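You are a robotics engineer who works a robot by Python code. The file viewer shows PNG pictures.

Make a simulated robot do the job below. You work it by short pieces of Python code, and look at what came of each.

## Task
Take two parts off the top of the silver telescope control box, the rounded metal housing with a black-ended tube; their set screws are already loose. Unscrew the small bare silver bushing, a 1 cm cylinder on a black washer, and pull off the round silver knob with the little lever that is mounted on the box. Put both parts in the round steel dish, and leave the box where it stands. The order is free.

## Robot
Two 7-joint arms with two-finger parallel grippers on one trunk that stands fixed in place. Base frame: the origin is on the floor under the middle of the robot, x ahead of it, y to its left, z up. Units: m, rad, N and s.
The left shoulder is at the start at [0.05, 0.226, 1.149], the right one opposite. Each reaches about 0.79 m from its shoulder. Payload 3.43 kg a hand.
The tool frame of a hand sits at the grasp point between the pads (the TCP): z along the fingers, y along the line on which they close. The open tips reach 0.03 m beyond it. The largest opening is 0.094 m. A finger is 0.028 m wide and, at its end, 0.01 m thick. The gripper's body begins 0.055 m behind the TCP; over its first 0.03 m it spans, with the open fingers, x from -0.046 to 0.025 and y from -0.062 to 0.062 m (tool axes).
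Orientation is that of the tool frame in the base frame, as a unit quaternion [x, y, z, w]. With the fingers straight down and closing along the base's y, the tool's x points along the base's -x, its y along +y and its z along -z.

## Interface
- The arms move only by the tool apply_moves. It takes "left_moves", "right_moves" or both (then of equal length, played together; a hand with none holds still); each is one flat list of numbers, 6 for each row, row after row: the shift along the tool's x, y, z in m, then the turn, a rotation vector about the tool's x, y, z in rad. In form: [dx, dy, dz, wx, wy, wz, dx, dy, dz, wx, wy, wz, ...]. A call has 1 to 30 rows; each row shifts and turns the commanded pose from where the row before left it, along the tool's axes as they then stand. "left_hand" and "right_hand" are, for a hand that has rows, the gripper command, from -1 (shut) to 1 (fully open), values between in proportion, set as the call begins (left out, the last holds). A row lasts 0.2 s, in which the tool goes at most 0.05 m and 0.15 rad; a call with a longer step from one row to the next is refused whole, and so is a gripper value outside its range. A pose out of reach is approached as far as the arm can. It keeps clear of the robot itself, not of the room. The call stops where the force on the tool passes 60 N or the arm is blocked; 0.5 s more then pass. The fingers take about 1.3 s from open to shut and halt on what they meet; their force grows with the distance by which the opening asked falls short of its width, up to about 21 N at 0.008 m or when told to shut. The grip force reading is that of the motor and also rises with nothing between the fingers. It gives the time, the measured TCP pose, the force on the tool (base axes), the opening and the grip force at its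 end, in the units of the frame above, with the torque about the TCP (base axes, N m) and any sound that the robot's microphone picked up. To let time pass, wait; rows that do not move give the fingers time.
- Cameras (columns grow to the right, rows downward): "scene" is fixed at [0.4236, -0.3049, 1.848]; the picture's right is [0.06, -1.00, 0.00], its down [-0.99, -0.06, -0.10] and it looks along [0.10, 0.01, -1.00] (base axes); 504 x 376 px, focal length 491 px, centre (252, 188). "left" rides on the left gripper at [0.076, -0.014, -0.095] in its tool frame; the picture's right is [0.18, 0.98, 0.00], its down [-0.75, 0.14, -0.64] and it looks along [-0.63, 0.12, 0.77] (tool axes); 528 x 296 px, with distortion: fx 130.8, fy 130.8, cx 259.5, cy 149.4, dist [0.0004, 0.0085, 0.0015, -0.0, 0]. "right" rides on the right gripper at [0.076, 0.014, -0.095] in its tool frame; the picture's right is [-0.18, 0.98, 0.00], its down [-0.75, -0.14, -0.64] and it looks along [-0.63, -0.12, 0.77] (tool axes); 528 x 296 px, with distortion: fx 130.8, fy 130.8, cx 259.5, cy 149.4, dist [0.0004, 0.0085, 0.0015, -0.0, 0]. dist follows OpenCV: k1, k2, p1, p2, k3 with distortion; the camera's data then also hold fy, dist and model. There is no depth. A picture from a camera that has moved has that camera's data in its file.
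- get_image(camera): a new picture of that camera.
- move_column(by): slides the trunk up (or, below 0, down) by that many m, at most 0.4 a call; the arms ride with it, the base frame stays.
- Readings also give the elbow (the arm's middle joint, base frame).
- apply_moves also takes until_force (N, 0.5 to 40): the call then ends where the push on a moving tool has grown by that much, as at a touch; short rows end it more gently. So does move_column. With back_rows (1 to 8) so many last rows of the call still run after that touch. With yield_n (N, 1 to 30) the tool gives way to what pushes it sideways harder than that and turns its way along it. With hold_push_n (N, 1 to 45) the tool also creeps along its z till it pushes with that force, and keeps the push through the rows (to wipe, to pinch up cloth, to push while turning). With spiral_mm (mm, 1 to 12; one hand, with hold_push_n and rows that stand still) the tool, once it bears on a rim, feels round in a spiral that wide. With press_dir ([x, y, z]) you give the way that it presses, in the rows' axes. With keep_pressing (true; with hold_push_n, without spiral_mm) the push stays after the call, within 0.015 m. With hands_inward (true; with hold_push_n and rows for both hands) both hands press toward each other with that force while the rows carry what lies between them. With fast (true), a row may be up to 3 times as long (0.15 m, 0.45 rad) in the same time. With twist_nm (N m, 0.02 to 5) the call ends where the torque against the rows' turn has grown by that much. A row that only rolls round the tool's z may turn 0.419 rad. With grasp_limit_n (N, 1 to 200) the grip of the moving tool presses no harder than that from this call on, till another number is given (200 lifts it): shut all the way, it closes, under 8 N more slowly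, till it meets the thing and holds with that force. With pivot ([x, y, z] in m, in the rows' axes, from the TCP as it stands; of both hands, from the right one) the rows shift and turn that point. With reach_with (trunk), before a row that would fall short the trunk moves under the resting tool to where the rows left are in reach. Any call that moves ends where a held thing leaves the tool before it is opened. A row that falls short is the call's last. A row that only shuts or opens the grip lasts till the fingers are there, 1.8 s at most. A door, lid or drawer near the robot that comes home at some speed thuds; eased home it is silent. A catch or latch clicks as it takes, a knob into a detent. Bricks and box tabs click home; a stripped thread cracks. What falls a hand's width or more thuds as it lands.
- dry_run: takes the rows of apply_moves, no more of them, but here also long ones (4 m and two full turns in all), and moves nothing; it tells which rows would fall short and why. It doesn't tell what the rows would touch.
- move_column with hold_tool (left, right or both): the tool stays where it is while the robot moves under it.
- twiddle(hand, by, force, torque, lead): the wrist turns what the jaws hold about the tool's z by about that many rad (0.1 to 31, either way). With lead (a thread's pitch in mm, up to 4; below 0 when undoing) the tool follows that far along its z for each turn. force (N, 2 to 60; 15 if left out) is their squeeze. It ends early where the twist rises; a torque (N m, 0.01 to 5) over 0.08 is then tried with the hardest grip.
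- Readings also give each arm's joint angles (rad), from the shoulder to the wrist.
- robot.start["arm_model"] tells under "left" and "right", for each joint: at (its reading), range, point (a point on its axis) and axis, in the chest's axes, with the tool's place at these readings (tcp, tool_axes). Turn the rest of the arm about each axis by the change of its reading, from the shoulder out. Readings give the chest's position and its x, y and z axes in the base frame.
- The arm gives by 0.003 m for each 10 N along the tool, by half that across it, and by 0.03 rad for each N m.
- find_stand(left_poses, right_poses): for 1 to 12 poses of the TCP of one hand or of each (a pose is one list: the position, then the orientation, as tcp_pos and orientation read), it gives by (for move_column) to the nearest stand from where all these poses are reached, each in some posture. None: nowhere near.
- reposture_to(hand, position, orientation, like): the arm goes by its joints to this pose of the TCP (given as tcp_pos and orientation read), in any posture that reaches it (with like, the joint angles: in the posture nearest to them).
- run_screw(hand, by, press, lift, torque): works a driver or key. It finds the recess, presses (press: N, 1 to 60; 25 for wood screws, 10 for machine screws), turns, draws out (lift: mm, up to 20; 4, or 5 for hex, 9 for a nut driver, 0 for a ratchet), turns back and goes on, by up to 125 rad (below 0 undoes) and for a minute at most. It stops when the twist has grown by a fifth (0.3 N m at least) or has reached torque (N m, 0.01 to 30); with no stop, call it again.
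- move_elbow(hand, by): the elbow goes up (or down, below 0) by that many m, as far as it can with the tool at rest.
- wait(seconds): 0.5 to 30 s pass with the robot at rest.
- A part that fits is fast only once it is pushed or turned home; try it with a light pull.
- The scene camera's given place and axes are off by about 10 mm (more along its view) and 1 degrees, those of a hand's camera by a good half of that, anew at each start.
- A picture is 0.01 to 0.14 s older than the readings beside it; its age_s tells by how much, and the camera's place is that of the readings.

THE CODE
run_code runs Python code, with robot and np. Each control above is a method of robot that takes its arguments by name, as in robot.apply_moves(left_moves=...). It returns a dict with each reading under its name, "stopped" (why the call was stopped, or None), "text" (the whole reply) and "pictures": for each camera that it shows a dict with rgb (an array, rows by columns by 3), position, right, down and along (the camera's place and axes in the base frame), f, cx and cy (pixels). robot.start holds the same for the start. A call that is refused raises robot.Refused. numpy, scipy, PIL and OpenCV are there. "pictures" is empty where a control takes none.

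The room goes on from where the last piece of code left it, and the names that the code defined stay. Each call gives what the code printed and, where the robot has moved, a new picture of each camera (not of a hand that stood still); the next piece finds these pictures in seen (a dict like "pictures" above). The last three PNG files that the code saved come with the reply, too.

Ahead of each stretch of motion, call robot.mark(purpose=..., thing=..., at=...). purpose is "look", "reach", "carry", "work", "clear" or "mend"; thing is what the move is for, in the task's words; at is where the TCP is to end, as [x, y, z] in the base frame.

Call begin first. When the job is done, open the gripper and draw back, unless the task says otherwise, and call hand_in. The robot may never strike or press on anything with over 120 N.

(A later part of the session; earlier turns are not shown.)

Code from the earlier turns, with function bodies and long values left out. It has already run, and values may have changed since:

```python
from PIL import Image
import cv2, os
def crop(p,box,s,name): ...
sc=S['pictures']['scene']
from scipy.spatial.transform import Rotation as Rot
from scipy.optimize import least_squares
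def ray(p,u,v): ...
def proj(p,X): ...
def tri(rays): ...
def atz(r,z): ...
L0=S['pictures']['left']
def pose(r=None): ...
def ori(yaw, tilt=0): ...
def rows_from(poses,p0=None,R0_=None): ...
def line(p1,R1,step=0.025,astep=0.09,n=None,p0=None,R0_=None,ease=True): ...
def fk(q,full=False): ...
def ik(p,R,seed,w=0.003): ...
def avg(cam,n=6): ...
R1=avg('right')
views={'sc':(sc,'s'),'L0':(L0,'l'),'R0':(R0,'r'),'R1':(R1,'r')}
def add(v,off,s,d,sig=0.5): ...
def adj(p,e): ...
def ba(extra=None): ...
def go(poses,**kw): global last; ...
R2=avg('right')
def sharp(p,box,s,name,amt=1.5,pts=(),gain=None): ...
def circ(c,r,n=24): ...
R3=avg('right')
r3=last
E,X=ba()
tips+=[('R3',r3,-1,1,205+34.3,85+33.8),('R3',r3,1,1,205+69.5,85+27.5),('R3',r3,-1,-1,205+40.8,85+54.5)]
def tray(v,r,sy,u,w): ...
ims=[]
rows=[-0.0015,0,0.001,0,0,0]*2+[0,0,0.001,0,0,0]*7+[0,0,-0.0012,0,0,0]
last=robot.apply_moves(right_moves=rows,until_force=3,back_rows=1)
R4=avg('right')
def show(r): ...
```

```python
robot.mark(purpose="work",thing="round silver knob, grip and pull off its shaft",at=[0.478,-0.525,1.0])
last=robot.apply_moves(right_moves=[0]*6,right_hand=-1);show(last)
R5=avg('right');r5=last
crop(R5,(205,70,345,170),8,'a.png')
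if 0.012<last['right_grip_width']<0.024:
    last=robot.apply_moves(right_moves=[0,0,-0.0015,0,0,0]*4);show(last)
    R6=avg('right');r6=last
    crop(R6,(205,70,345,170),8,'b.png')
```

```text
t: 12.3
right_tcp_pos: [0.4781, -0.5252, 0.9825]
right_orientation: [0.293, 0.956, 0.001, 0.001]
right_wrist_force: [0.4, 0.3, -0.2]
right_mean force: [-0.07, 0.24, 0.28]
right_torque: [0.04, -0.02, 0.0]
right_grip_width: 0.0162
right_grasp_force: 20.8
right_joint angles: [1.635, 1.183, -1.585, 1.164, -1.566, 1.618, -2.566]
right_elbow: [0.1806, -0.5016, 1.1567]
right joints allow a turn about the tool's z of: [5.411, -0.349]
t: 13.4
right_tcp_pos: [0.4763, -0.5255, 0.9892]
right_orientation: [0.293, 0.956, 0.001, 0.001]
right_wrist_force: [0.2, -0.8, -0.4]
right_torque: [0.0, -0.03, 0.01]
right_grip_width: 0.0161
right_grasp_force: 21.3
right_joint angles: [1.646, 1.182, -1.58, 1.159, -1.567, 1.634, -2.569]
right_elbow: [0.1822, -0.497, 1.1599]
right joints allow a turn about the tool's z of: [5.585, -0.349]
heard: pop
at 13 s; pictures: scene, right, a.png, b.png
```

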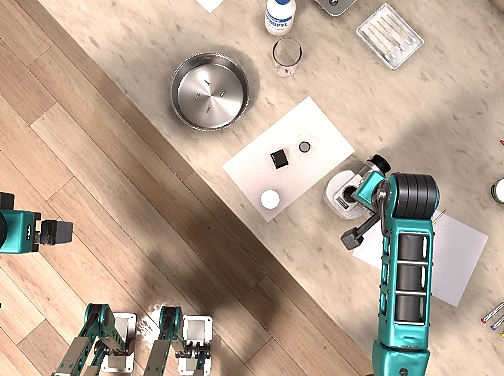

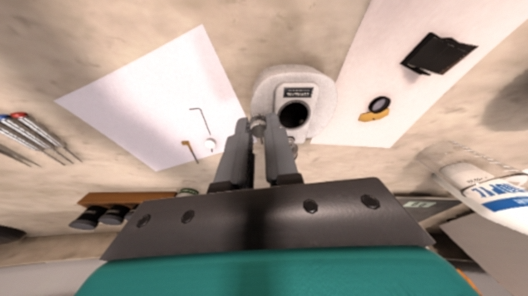

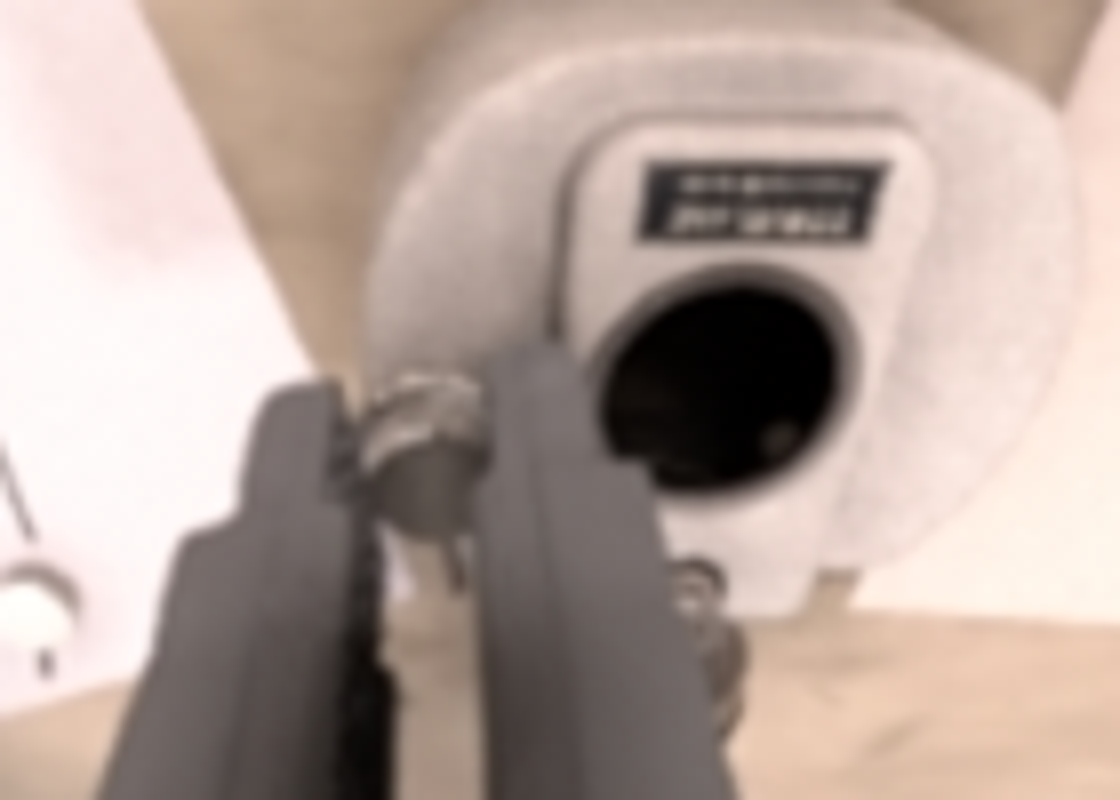

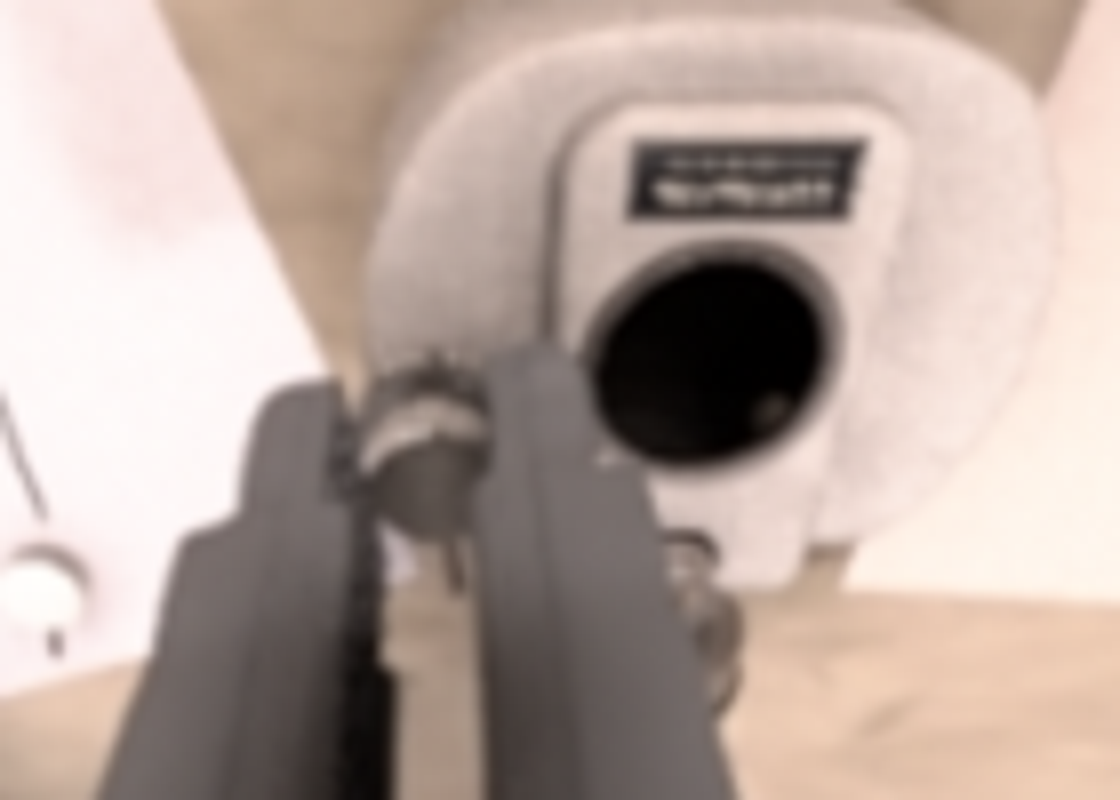

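```python
SC=adj(sc,E['s']);V1=adj(R1,E['r'])
rim1=[(370+a/7,35+b/7) for a,b in [(930,115),(1052,190),(990,330),(860,460),(570,638),(270,726),(138,630),(220,445),(440,272),(700,152)]]
rims=[(a/3,b/3) for a,b in [(630,158),(748,275),(630,393),(512,275),(547,192),(713,192),(713,359),(547,359)]]
def fitc(sets,x0):
    f=lambda x:[np.linalg.norm(atz(ray(V,u,v),x[2])[:2]-x[:2])-x[3] for V,ps in sets for u,v in ps]
    s=least_squares(f,x0);return s.x,np.abs(s.fun).max()
print('rim',fitc([(V1,rim1),(SC,rims)],[0.675,-0.225,0.95,0.07]))
fl1=[(370+a/7,35+b/7) for a,b in [(700,183),(751,250),(690,385),(560,505),(400,603),(220,645)]]
fls=[(a/3,b/3) for a,b in [(632,191),(730,288),(534,288),(632,384)]]
print('floor',fitc([(V1,fl1),(SC,fls)],[0.675,-0.225,0.92,0.06]))
for a,b in [(621,247),(669,280),(627,327),(593,291)]: print(atz(ray(SC,a/3,b/3),0.92)-X['dish'])
def oriT(yaw,tilt): return Rot.from_euler('y',-tilt,degrees=True)*ori(yaw)
p,R=pose()
for t in (6,9,12,15):
    print(t,robot.dry_run(right_moves=rows_from([(p+[0,0,0.035],R),((0.645,-0.202,1.015),oriT(-34,t)),((0.645,-0.202,0.94),oriT(-34,t))]))['text'],ik(np.array((0.645,-0.202,1.015)),oriT(-34,t),np.array(last['right_joint angles'])))
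```

```text
rim (array([ 0.6739, -0.2253,  0.9492,  0.0743]), np.float64(0.0018777530895487532))
floor (array([ 0.6744, -0.2248,  0.9212,  0.0628]), np.float64(0.0014290920538368307))
[0.026  0.0089 0.0004]
[ 0.0057 -0.0229  0.0004]
[-0.0262  0.0025  0.0004]
[-0.0037  0.0254  0.0004]
6 every row is in reach (array([ 1.6662,  0.2944, -1.5638,  0.6797, -1.5799,  1.5663, -2.1627]), np.float64(9.616810527661756e-05))
9 every row is in reach (array([ 1.6642,  0.3484, -1.5611,  0.7911, -1.605 ,  1.52  , -2.1047]), np.float64(6.418893220230114e-05))
12 every row is in reach (array([ 1.6608,  0.3945, -1.5576,  0.8865, -1.6357,  1.4757, -2.0535]), np.float64(4.649344355298822e-05))
15 every row is in reach (array([ 1.6558,  0.4353, -1.5533,  0.9712, -1.6715,  1.4333, -2.0065]), np.float64(3.769215528812239e-05))
at 13 s; pictures: scene
```

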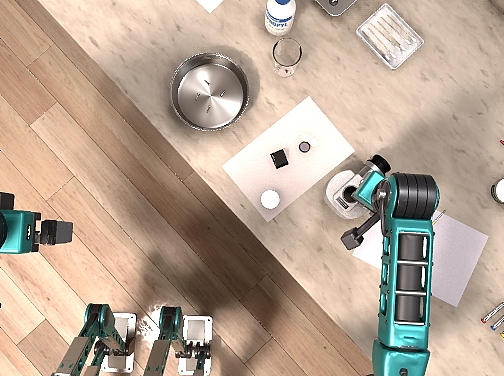

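```python
from scipy.special import comb
def bez(ctrl,R1_,n,rs=(0.15,0.85)):
    p0,R0_=pose();C=np.array([p0]+[np.array(c,float) for c in ctrl]);m=len(C)-1
    rv=(R0_.inv()*R1_).as_rotvec();out=[]
    for s in np.arange(1,n+1)/n:
        p=sum(comb(m,i)*s**i*(1-s)**(m-i)*C[i] for i in range(m+1))
        a=np.clip((s-rs[0])/(rs[1]-rs[0]),0,1);a=a*a*(3-2*a)
        out.append((p,R0_*Rot.from_rotvec(rv*a)))
    return out
def arc(p1,R1_,ztop,n,up=(0.006,0.015),dn=(0.008,0.0)):
    p0,R0_=pose();p1=np.array(p1,float)
    a=p0+[0,0,up[-1]];b=p1+[0,0,0.02]
    C=np.array([a,np.r_[a[:2],ztop],np.r_[b[:2],ztop],b]);rv=(R0_.inv()*R1_).as_rotvec()
    out=[(p0+[0,0,u],R0_) for u in up]
    for s in np.arange(1,n+1)/n:
        out.append((sum(comb(3,i)*s**i*(1-s)**(3-i)*C[i] for i in range(4)),R0_*Rot.from_rotvec(rv*s*s*(3-2*s))))
    return out+[(p1+[0,0,d],R1_) for d in dn]
PD=np.array((0.650,-0.199,0.96));RD=oriT(-34,6)
ps=arc(PD,RD,1.05,11)
for a,b in ps: print(a)
print(robot.dry_run(right_moves=rows_from(ps))['text'])
robot.mark(purpose="carry",thing="round silver knob to the round steel dish",at=[0.650,-0.199,0.945])
go(ps)
R7=avg('right');r7=last
crop(R7,(170,60,350,200),7,'a.png')
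```

```text
[ 0.4763 -0.5255  0.9952]
[ 0.4763 -0.5255  1.0042]
[ 0.4803 -0.5179  1.0155]
[ 0.4914 -0.497   1.0245]
[ 0.508  -0.4659  1.031 ]
[ 0.5285 -0.4274  1.0348]
[ 0.5513 -0.3845  1.036 ]
[ 0.575  -0.34    1.0343]
[ 0.5978 -0.2971  1.0298]
[ 0.6183 -0.2586  1.0221]
[ 0.6349 -0.2275  1.0114]
[ 0.646  -0.2066  0.9974]
[ 0.65  -0.199  0.98 ]
[ 0.65  -0.199  0.968]
[ 0.65  -0.199  0.96 ]
every row is in reach
Traceback (most recent call last):
  File "code18", line 24, in <module>
    go(ps)
    ~~^^^^
  File "code9", line 6, in go
    last=robot.apply_moves(right_moves=rows_from(poses),**kw);show(last);return last
Refused: row 8 steps farther than a row can; nothing moved
at 13 s; pictures: scene
```

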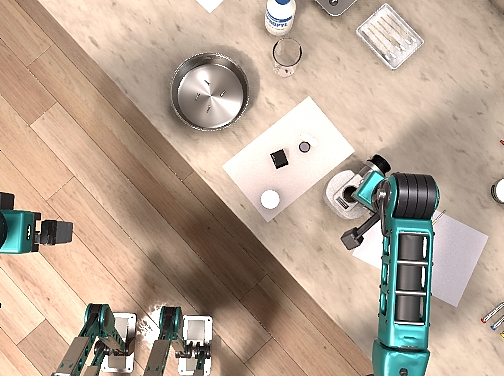

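```python
ps=arc(PD,RD,1.05,13)
robot.mark(purpose="carry",thing="round silver knob to the round steel dish",at=[0.650,-0.199,0.945])
go(ps)
R7=avg('right');r7=last
crop(R7,(170,60,350,200),7,'a.png')
sc2=avg('scene')
crop(sc2,(310,140,410,240),10,'b.png')
```

```text
t: 15.3
right_tcp_pos: [0.5289, -0.427, 1.0347]
right_orientation: [0.293, 0.956, 0.006, 0.018]
right_wrist_force: [0.6, 0.2, -0.2]
right_torque: [0.0, -0.02, -0.01]
right_grip_width: 0.0002
right_grasp_force: 16.4
right_joint angles: [1.702, 0.979, -1.525, 1.183, -1.571, 1.709, -2.34]
right_elbow: [0.2346, -0.4678, 1.1784]
right joints allow a turn about the tool's z of: [5.236, -0.524]
stopped in row 7 (right hand): the held thing left the tool; the commanded pose is now the measured one
at 15 s; pictures: scene, right, a.png, b.png
```

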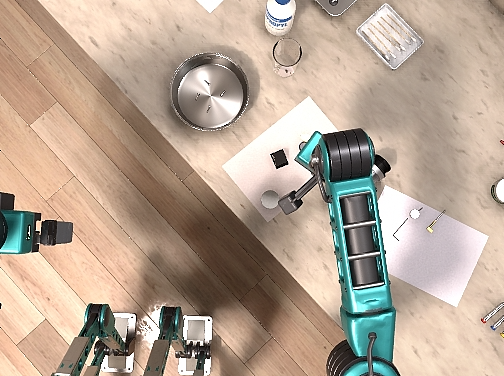

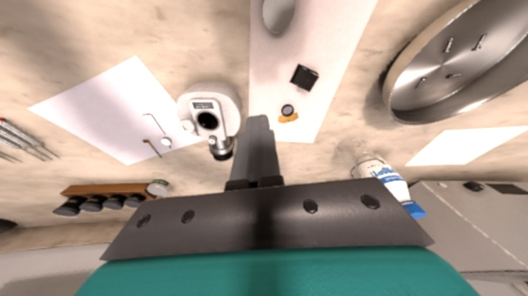

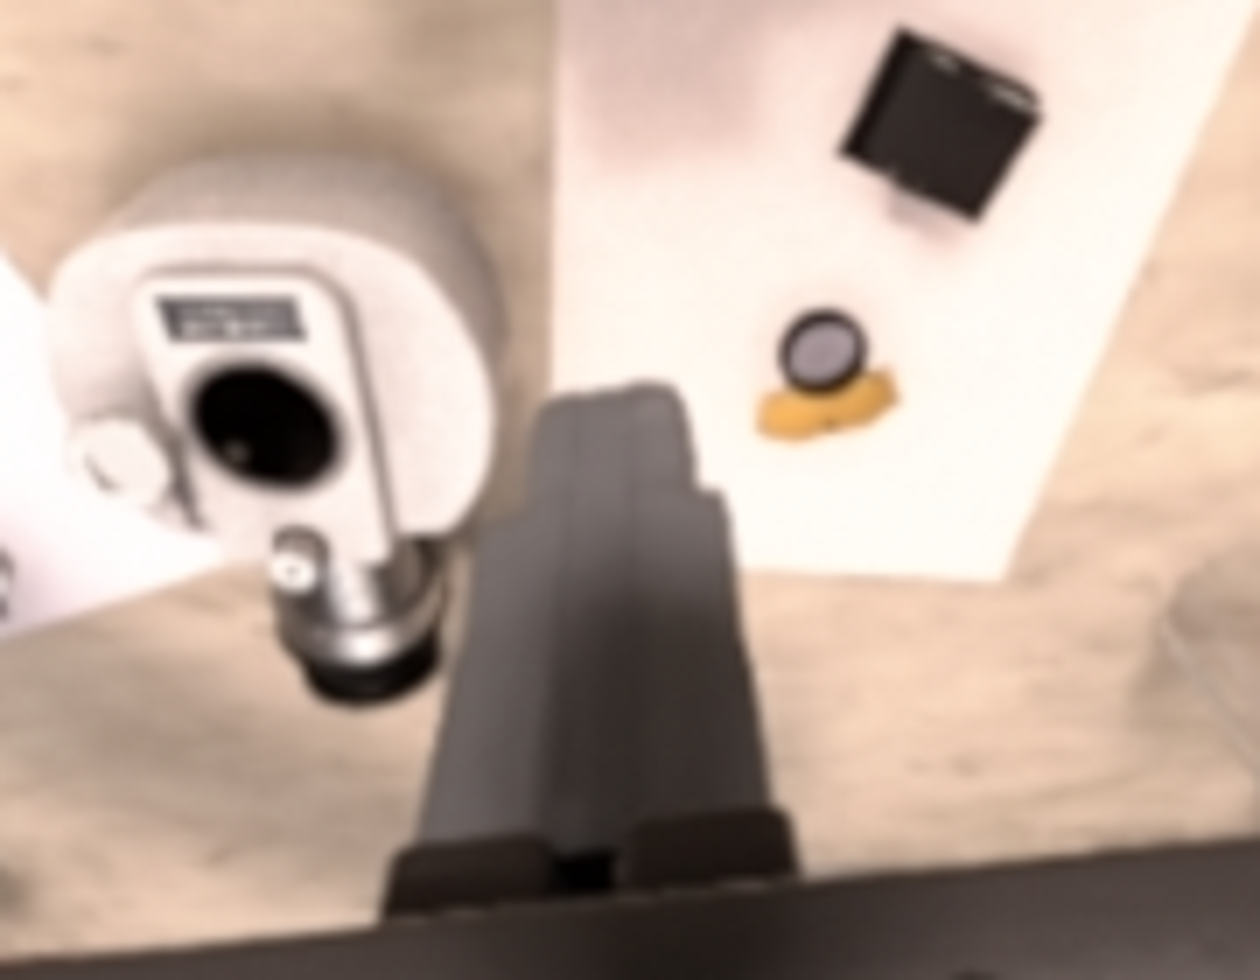

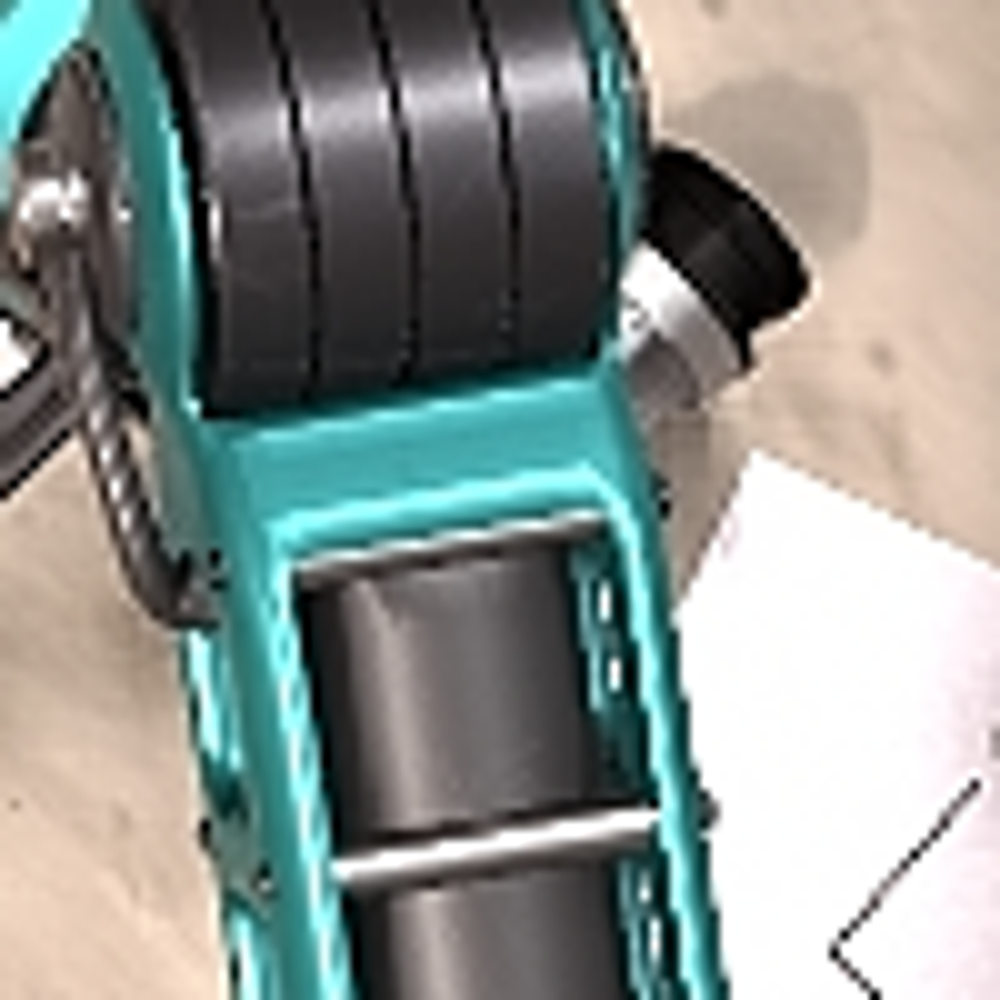

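```python
R7=avg('right',12)
V7=adj(R7,E['r'])
pts=[(circ(X['knob'],0.009),(0,160,0)),(np.array([X[k] for k in ['bush','hole','lab1','lab2','lab3','lab4','tB4']]),(255,0,0))]
sharp(V7,(168,90,228,150),17,'a.png',pts=pts,gain=(100,1.6))
sharp(V7,(172,110,208,146),28,'b.png',amt=1.0,gain=(150,2.4))
crop(R7,(0,0,528,220),3,'c.png')
```

```text
at 15 s; pictures: a.png, b.png, c.png
```

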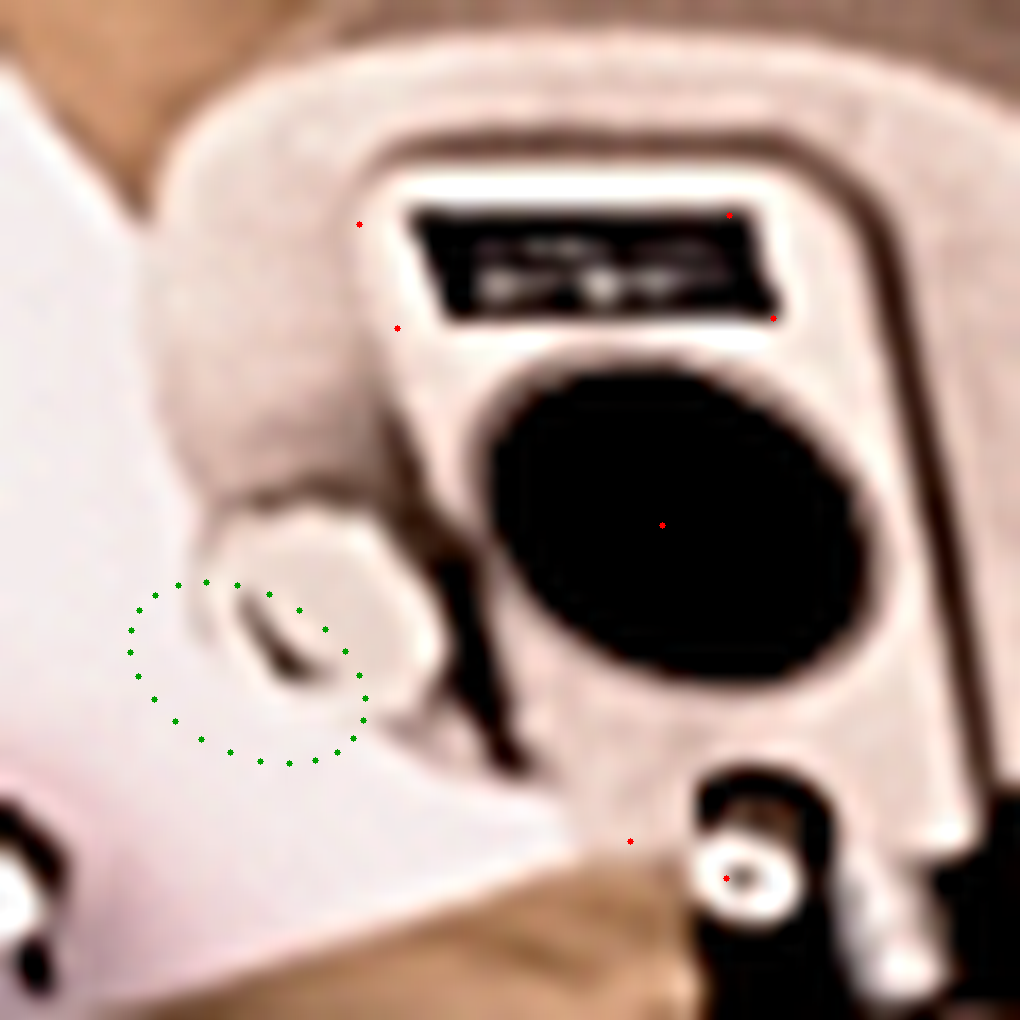

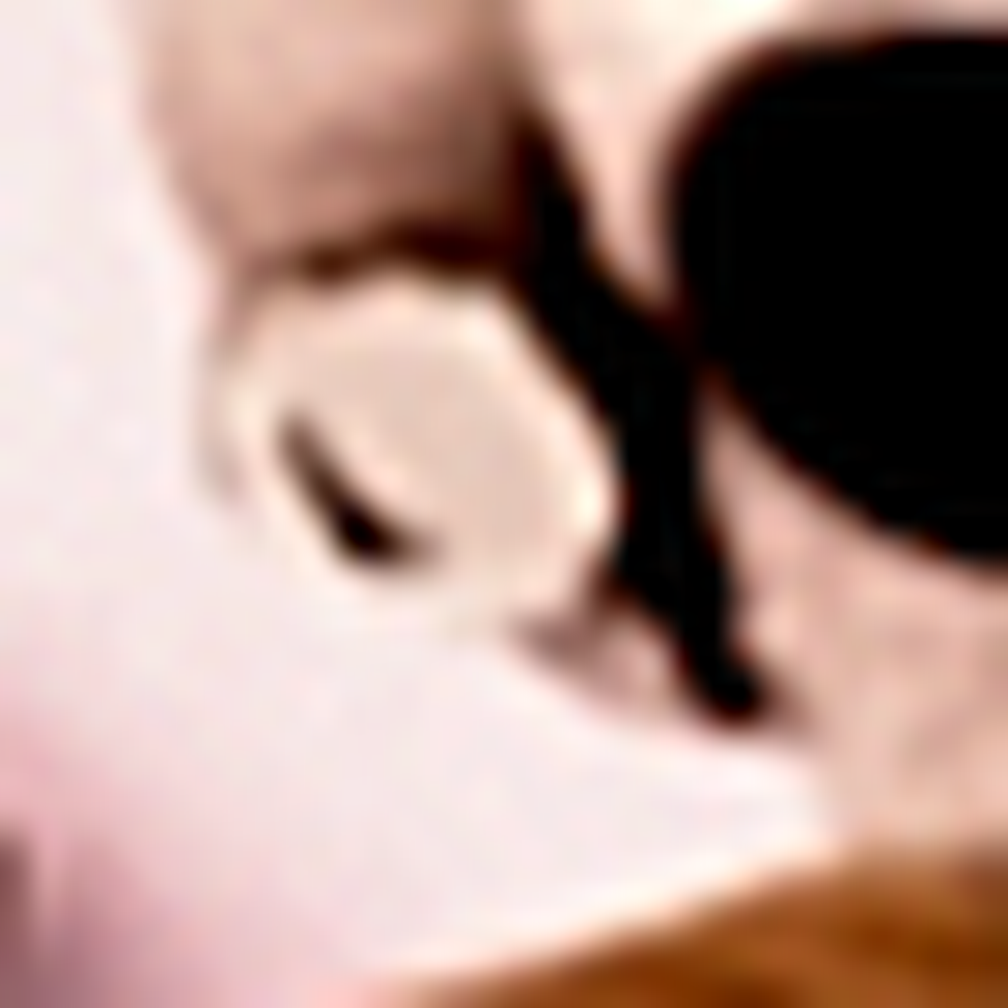

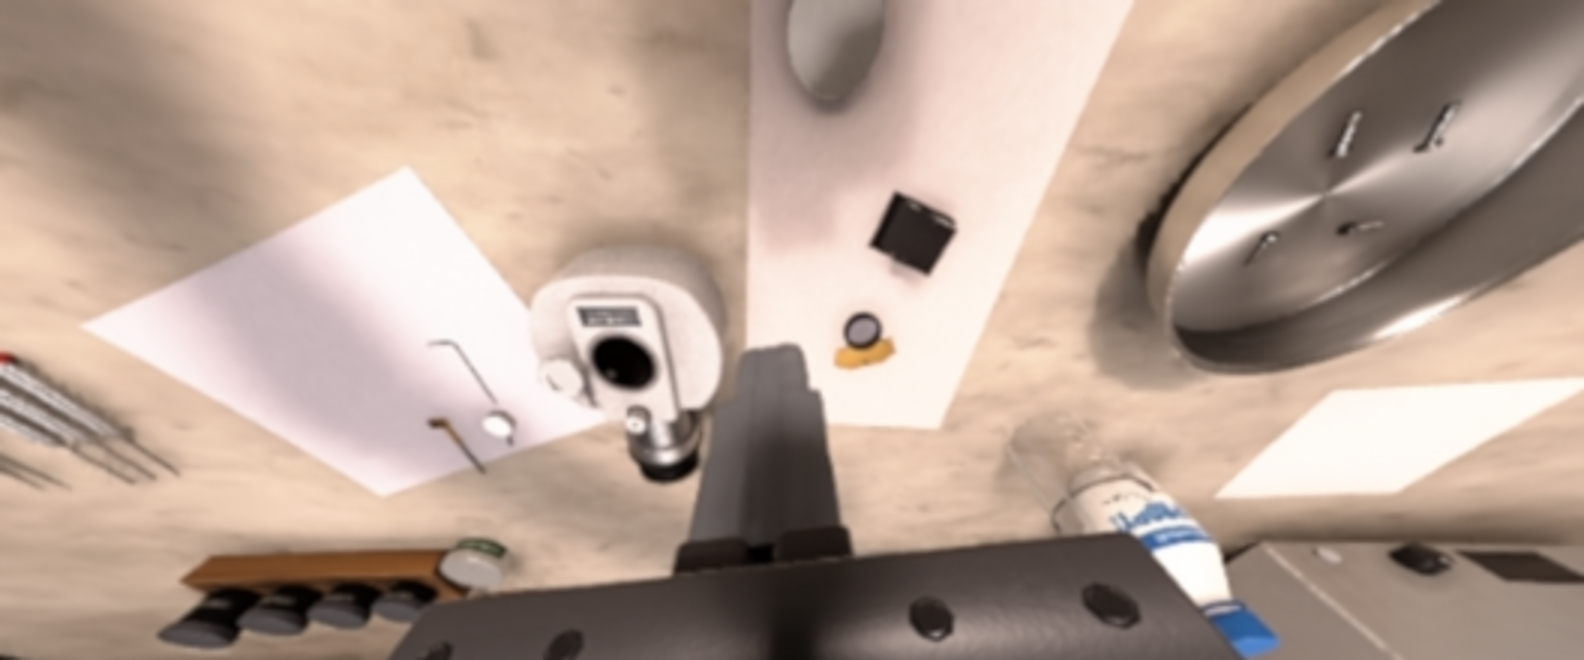

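```python
L7=avg('left',10)
sc2=avg('scene',10)
crop(sc2,(200,60,504,376),4,'a.png')
a=Image.fromarray(L7['rgb']).crop((0,0,120,130)).resize((720,780),Image.BICUBIC)
b=Image.fromarray(L0['rgb']).crop((0,0,120,130)).resize((720,780),Image.BICUBIC)
Image.fromarray(np.hstack([np.array(a),np.array(b)])).save('b.png')
ims=[]
for p,box in ((R7,(188,103,228,139)),(R6,(274,96,314,132))):
    a=np.clip((p['rgb']/255.)**0.5*255,0,255).astype(np.uint8)
    ims.append(np.array(Image.fromarray(a).crop(box).resize((720,648),Image.BICUBIC)))
Image.fromarray(np.hstack(ims)).save('c.png')
```

```text
at 15 s; pictures: a.png, b.png, c.png
```

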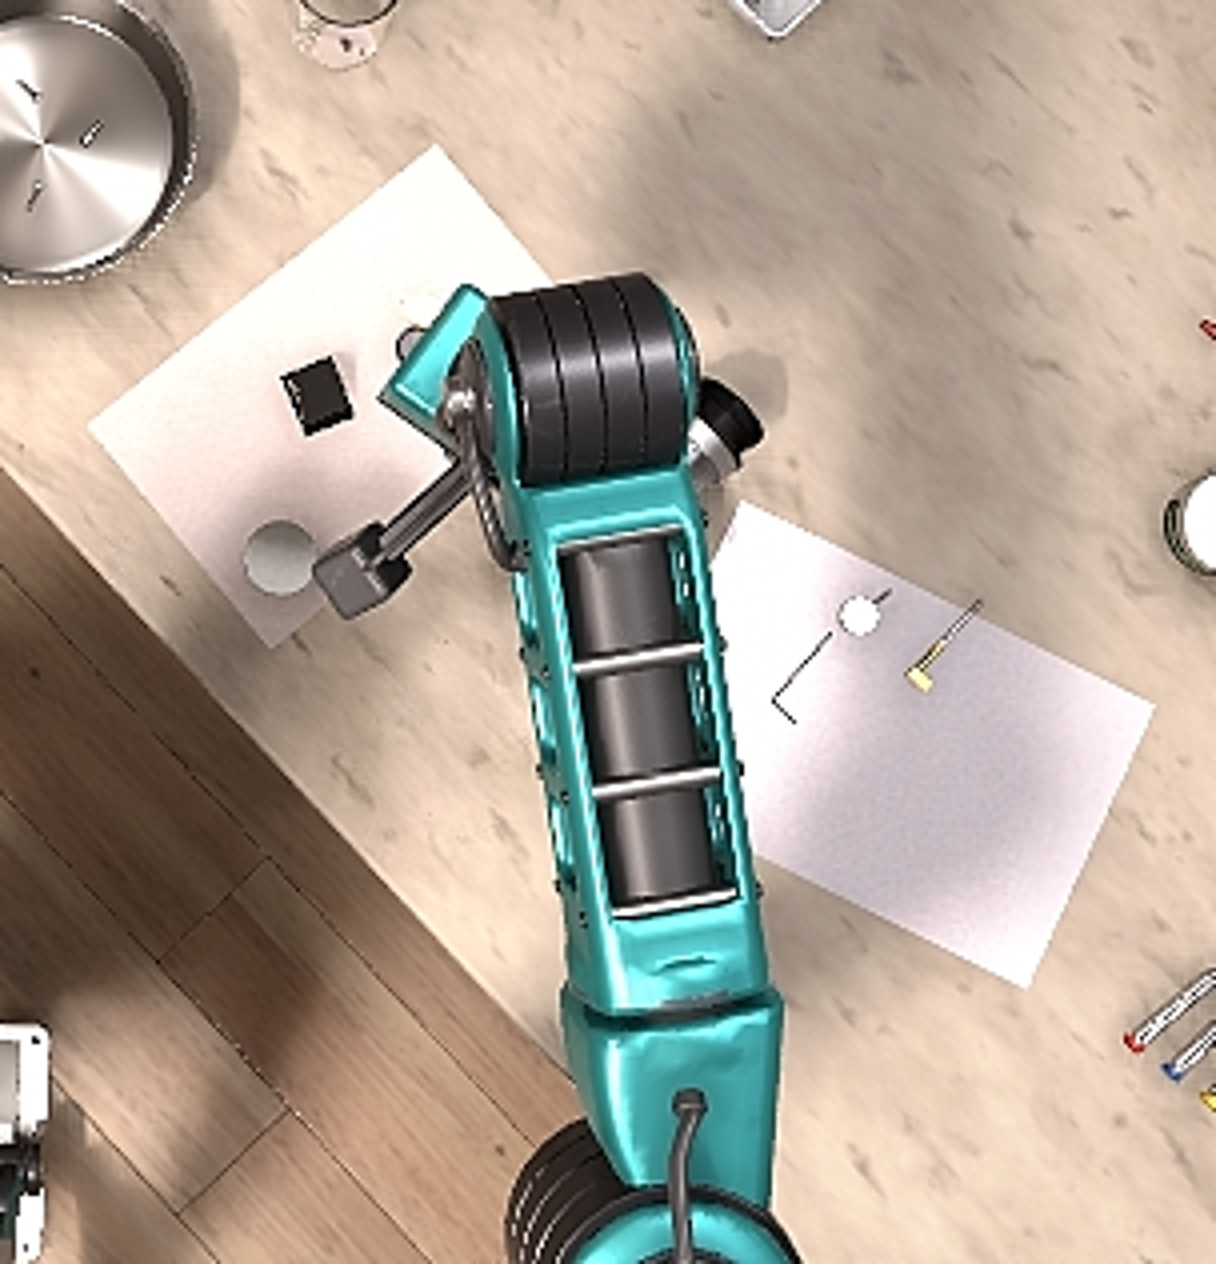

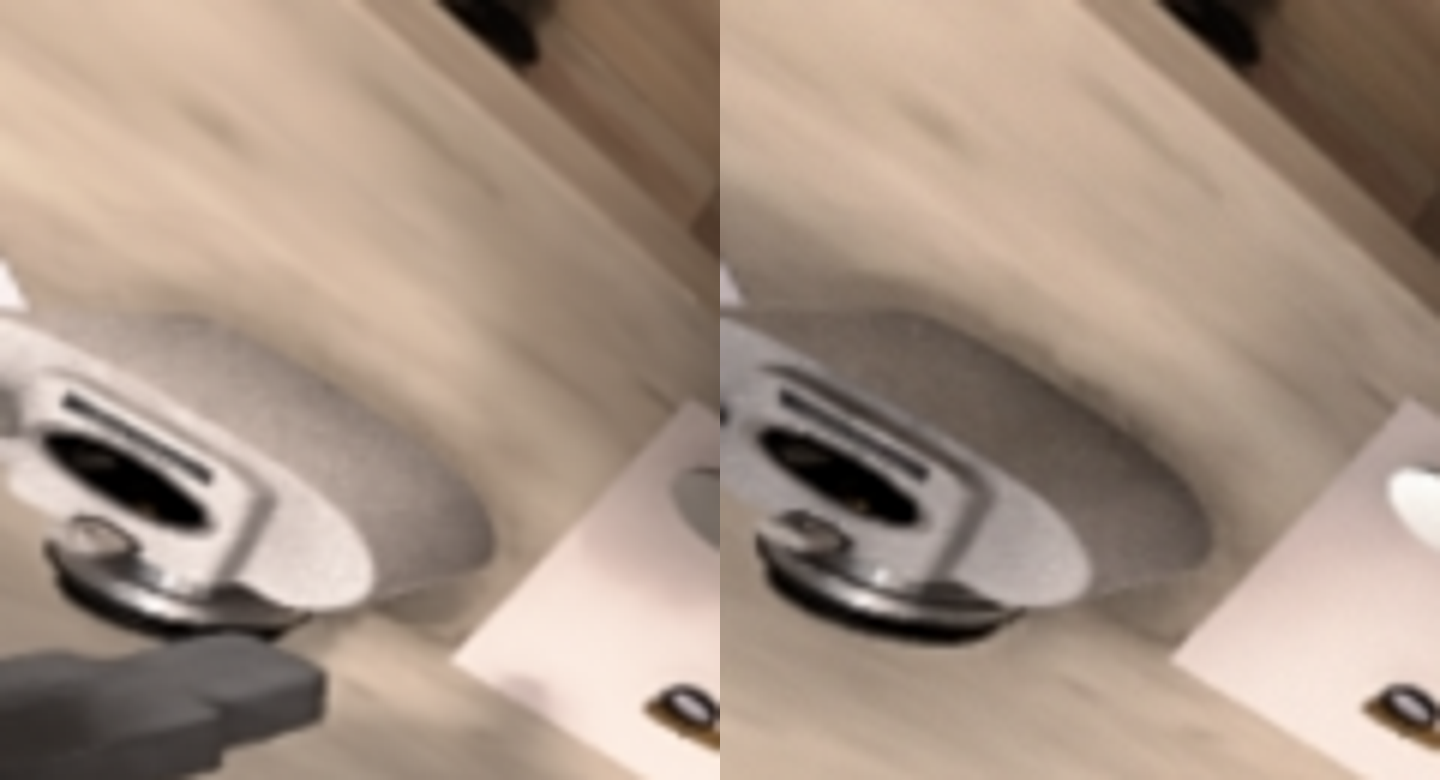

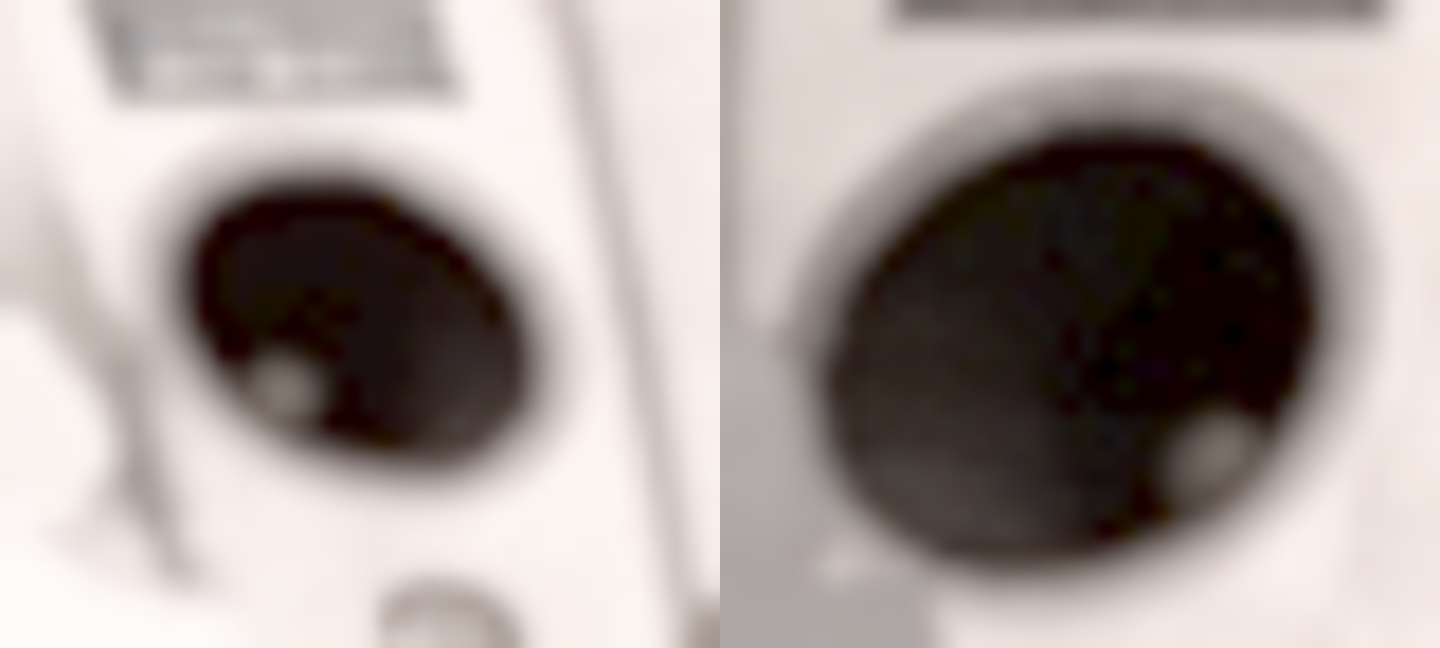

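```python
for z in (0.955,0.96,0.965,0.97): print(atz(ray(V7,172+440/28,110+440/28),z))
robot.mark(purpose="mend",thing="round silver knob that slipped back onto the box",at=[0.475,-0.518,1.012])
go(line((0.474,-0.519,1.012),ori(-38),n=6),right_hand=0.05)
R8=avg('right',10);r8=last
sharp(R8,(215,80,315,165),12,'a.png',amt=1.0)
crop(R8,(0,0,528,220),3,'c.png')
```

```text
[ 0.4767 -0.5209  0.955 ]
[ 0.4766 -0.5166  0.96  ]
[ 0.4765 -0.5123  0.965 ]
[ 0.4764 -0.508   0.97  ]
t: 16.8
right_tcp_pos: [0.4727, -0.52, 1.0141]
right_orientation: [0.326, 0.945, -0.001, -0.002]
right_wrist_force: [0.3, -0.3, -0.3]
right_torque: [-0.01, -0.03, -0.02]
right_grip_width: 0.0498
right_grasp_force: 0.1
right_joint angles: [1.667, 1.182, -1.524, 1.183, -1.59, 1.712, -2.477]
right_elbow: [0.1848, -0.4986, 1.16]
right joints allow a turn about the tool's z of: [5.411, -0.524]
at 17 s; pictures: scene, right, a.png, c.png
```

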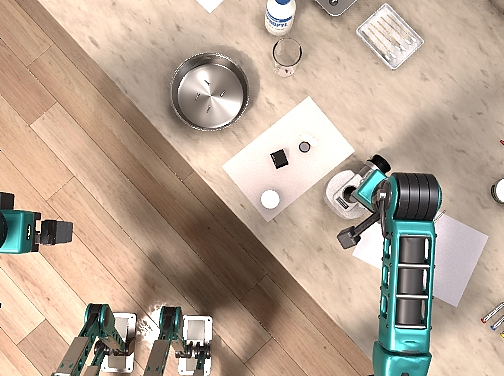

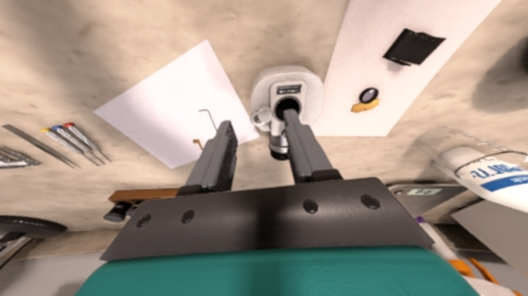

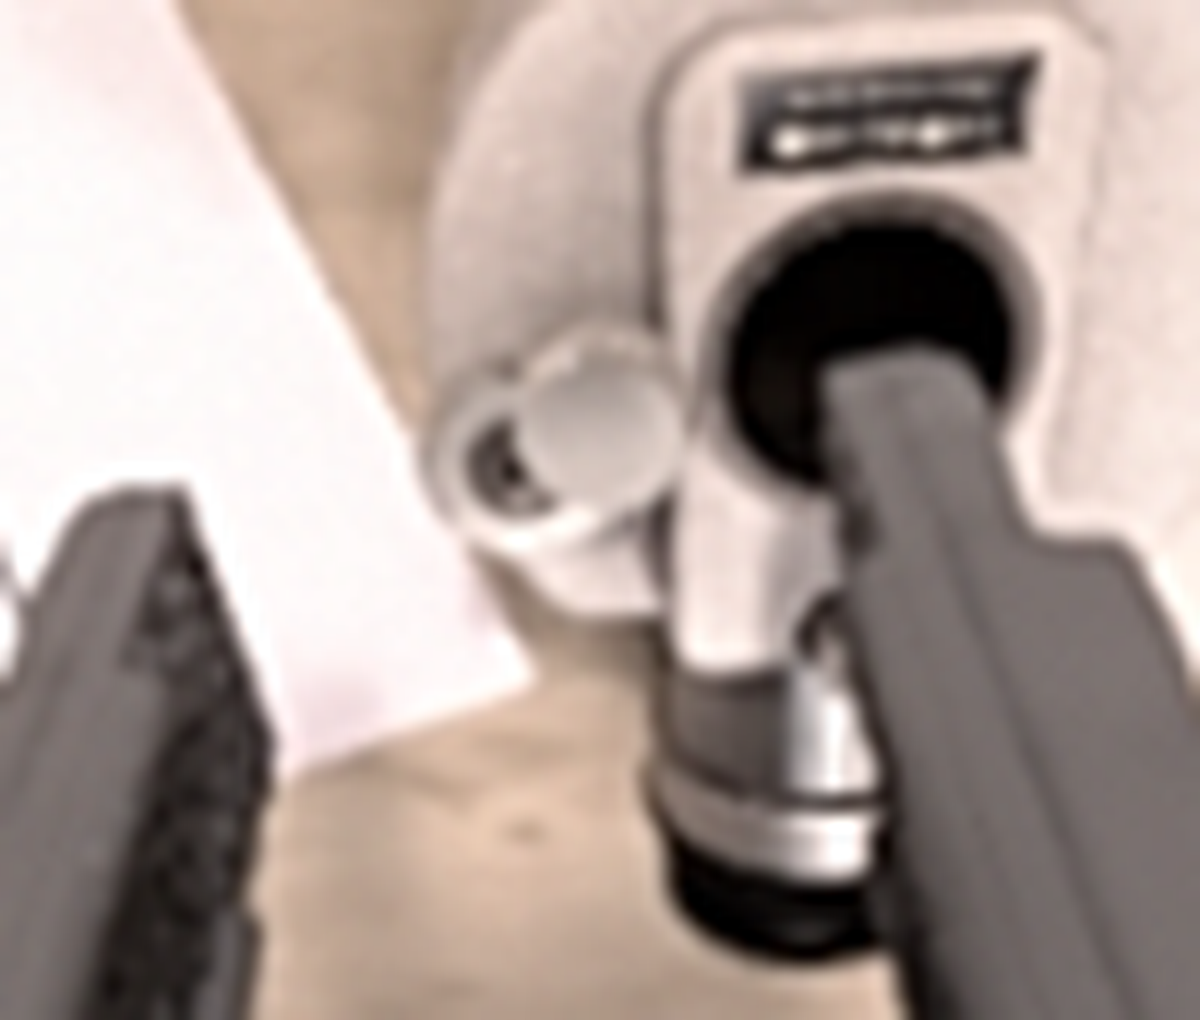

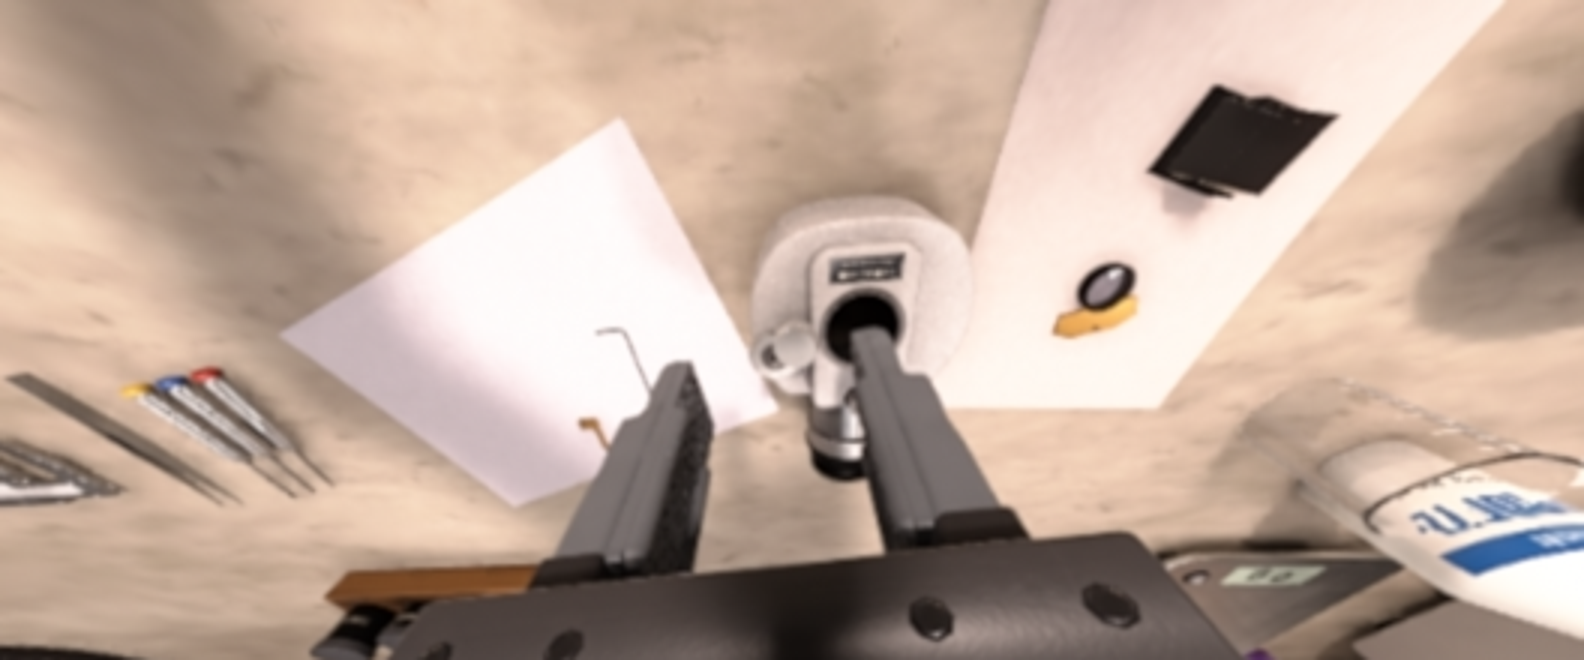

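```python
views['R7']=(R7,'r');views['R8']=(R8,'r')
add('R3',(40,20),4,dict(tB1=(647,34),tB2=(42,343),tB3=(462,622),tA3=(1410,528)))
add('R7',(0,0),3,dict(tB1=(408,166),tB2=(80,327),tB3=(382,496),tA3=(939,430),dish=(1325,195)))
add('R8',(0,0),3,dict(tB1=(620,117),tB2=(279,334),tB3=(517,507),tB4=(779,411),tA3=(1158,408)))
add('R7',(168,90),17,dict(hole2=(674,526),bush2=(744,877),Lab1=(408,210),Lab2=(752,208),Lab3=(786,321),Lab4=(449,322)))
add('R7',(172,110),28,dict(knob2=(448,425)))
add('R8',(215,80),12,dict(hole2=(868,352),Lab1=(738,74),Lab2=(1044,50),Lab3=(1022,154),Lab4=(738,177),knob2=(600,427)))
def extra(E,X):
    return [(X[k][2]-X['hole'][2])/0.0005 for k in ['lab1','lab2','lab3','lab4','label','hole2','Lab1','Lab2','Lab3','Lab4']]
E,X=ba(extra)
V7=adj(R7,E['r']);V8=adj(R8,E['r'])
pts=[(circ(X['knob2'],0.0085),(0,160,0))]
sharp(V7,(172,110,208,146),28,'a.png',amt=0.7,gain=(110,1.7),pts=pts)
sharp(V8,(246,98,282,134),28,'b.png',amt=0.7,gain=(60,1.3),pts=pts)
ims=[]
for p in (R4,R5,R6):
    sharp(p,(240,110,278,148),13,'t.png',amt=1.0,gain=(30,1.4));ims.append(np.array(Image.open('t.png')))
os.remove('t.png');Image.fromarray(np.hstack(ims)).save('c.png')
```

```text
{'s': array([-0.0011,  0.0075,  0.0004, -0.0092,  0.0123,  0.0161]), 'l': array([ 0.0055, -0.0018, -0.0069,  0.0053, -0.0058, -0.0038]), 'r': array([-0.0009,  0.0009,  0.0074, -0.0132,  0.0073, -0.0082])} sd r [0.0016 0.0021 0.0027 0.0023 0.0016 0.0021] table 0.9063088228445022 0.0033681371122683155
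Lab1 [ 0.4653 -0.4814  0.9574] [0.0015 0.0016 0.0033]
Lab2 [ 0.4834 -0.4625  0.9575] [0.0015 0.0016 0.0033]
Lab3 [ 0.4896 -0.4689  0.9573] [0.0015 0.0016 0.0033]
Lab4 [ 0.4718 -0.4874  0.9574] [0.0015 0.0016 0.0033]
bush [ 0.5151 -0.514   0.9643] [0.0017 0.0018 0.0035]
bush2 [ 0.8316 -1.5386 -0.2151] [0.0069 0.0055 0.005 ]
disc [ 0.4797 -0.3454  0.9148] [0.0017 0.0016 0.0037]
dish [ 0.6744 -0.2229  0.918 ] [0.0024 0.0021 0.0036]
hole [ 0.4925 -0.491   0.9574] [0.0015 0.0016 0.0033]
hole2 [ 0.4934 -0.4905  0.9574] [0.0015 0.0016 0.0033]
knob [ 0.4755 -0.5231  0.9635] [0.0017 0.0018 0.004 ]
knob2 [ 0.4772 -0.5116  0.9635] [0.0015 0.0018 0.0036]
lab1 [ 0.4645 -0.482   0.9574] [0.0015 0.0016 0.0033]
lab2 [ 0.4822 -0.4636  0.9574] [0.0015 0.0016 0.0033]
lab3 [ 0.4882 -0.4696  0.9574] [0.0015 0.0016 0.0033]
lab4 [ 0.4705 -0.4876  0.9574] [0.0015 0.0016 0.0033]
label [ 0.4763 -0.475   0.9574] [0.0015 0.0016 0.0033]
tA1 [ 0.4371 -0.3431  0.9063] [0.0016 0.0016 0.0034]
tA2 [ 0.5824 -0.5068  0.9063] [0.0018 0.0017 0.0034]
tA3 [ 0.6875 -0.4134  0.9064] [0.0021 0.0018 0.0034]
tA4 [ 0.5403 -0.2505  0.9063] [0.0019 0.0018 0.0034]
tB1 [ 0.3821 -0.5065  0.9063] [0.0014 0.0014 0.0034]
tB2 [ 0.2928 -0.7074  0.9063] [0.0014 0.0014 0.0034]
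tB3 [ 0.4298 -0.7681  0.9063] [0.0014 0.0016 0.0034]
tB4 [ 0.5192 -0.5679  0.9063] [0.0016 0.0016 0.0034]
tC [ 0.8458 -0.2124  0.9062] [0.003  0.0023 0.0034]
rms 0.609087839945576 [('L0', 'tA1', array([ 0.5, -1.5])), ('R0', 'dish', array([-0.5, -1.8])), ('R1', 'bush', array([ 0.5, -1.8])), ('R2', 'tB1', array([0.6, 1.6])), ('R2', 'hole', array([-0. ,  1.5]))]
at 17 s; pictures: a.png, b.png, c.png
```

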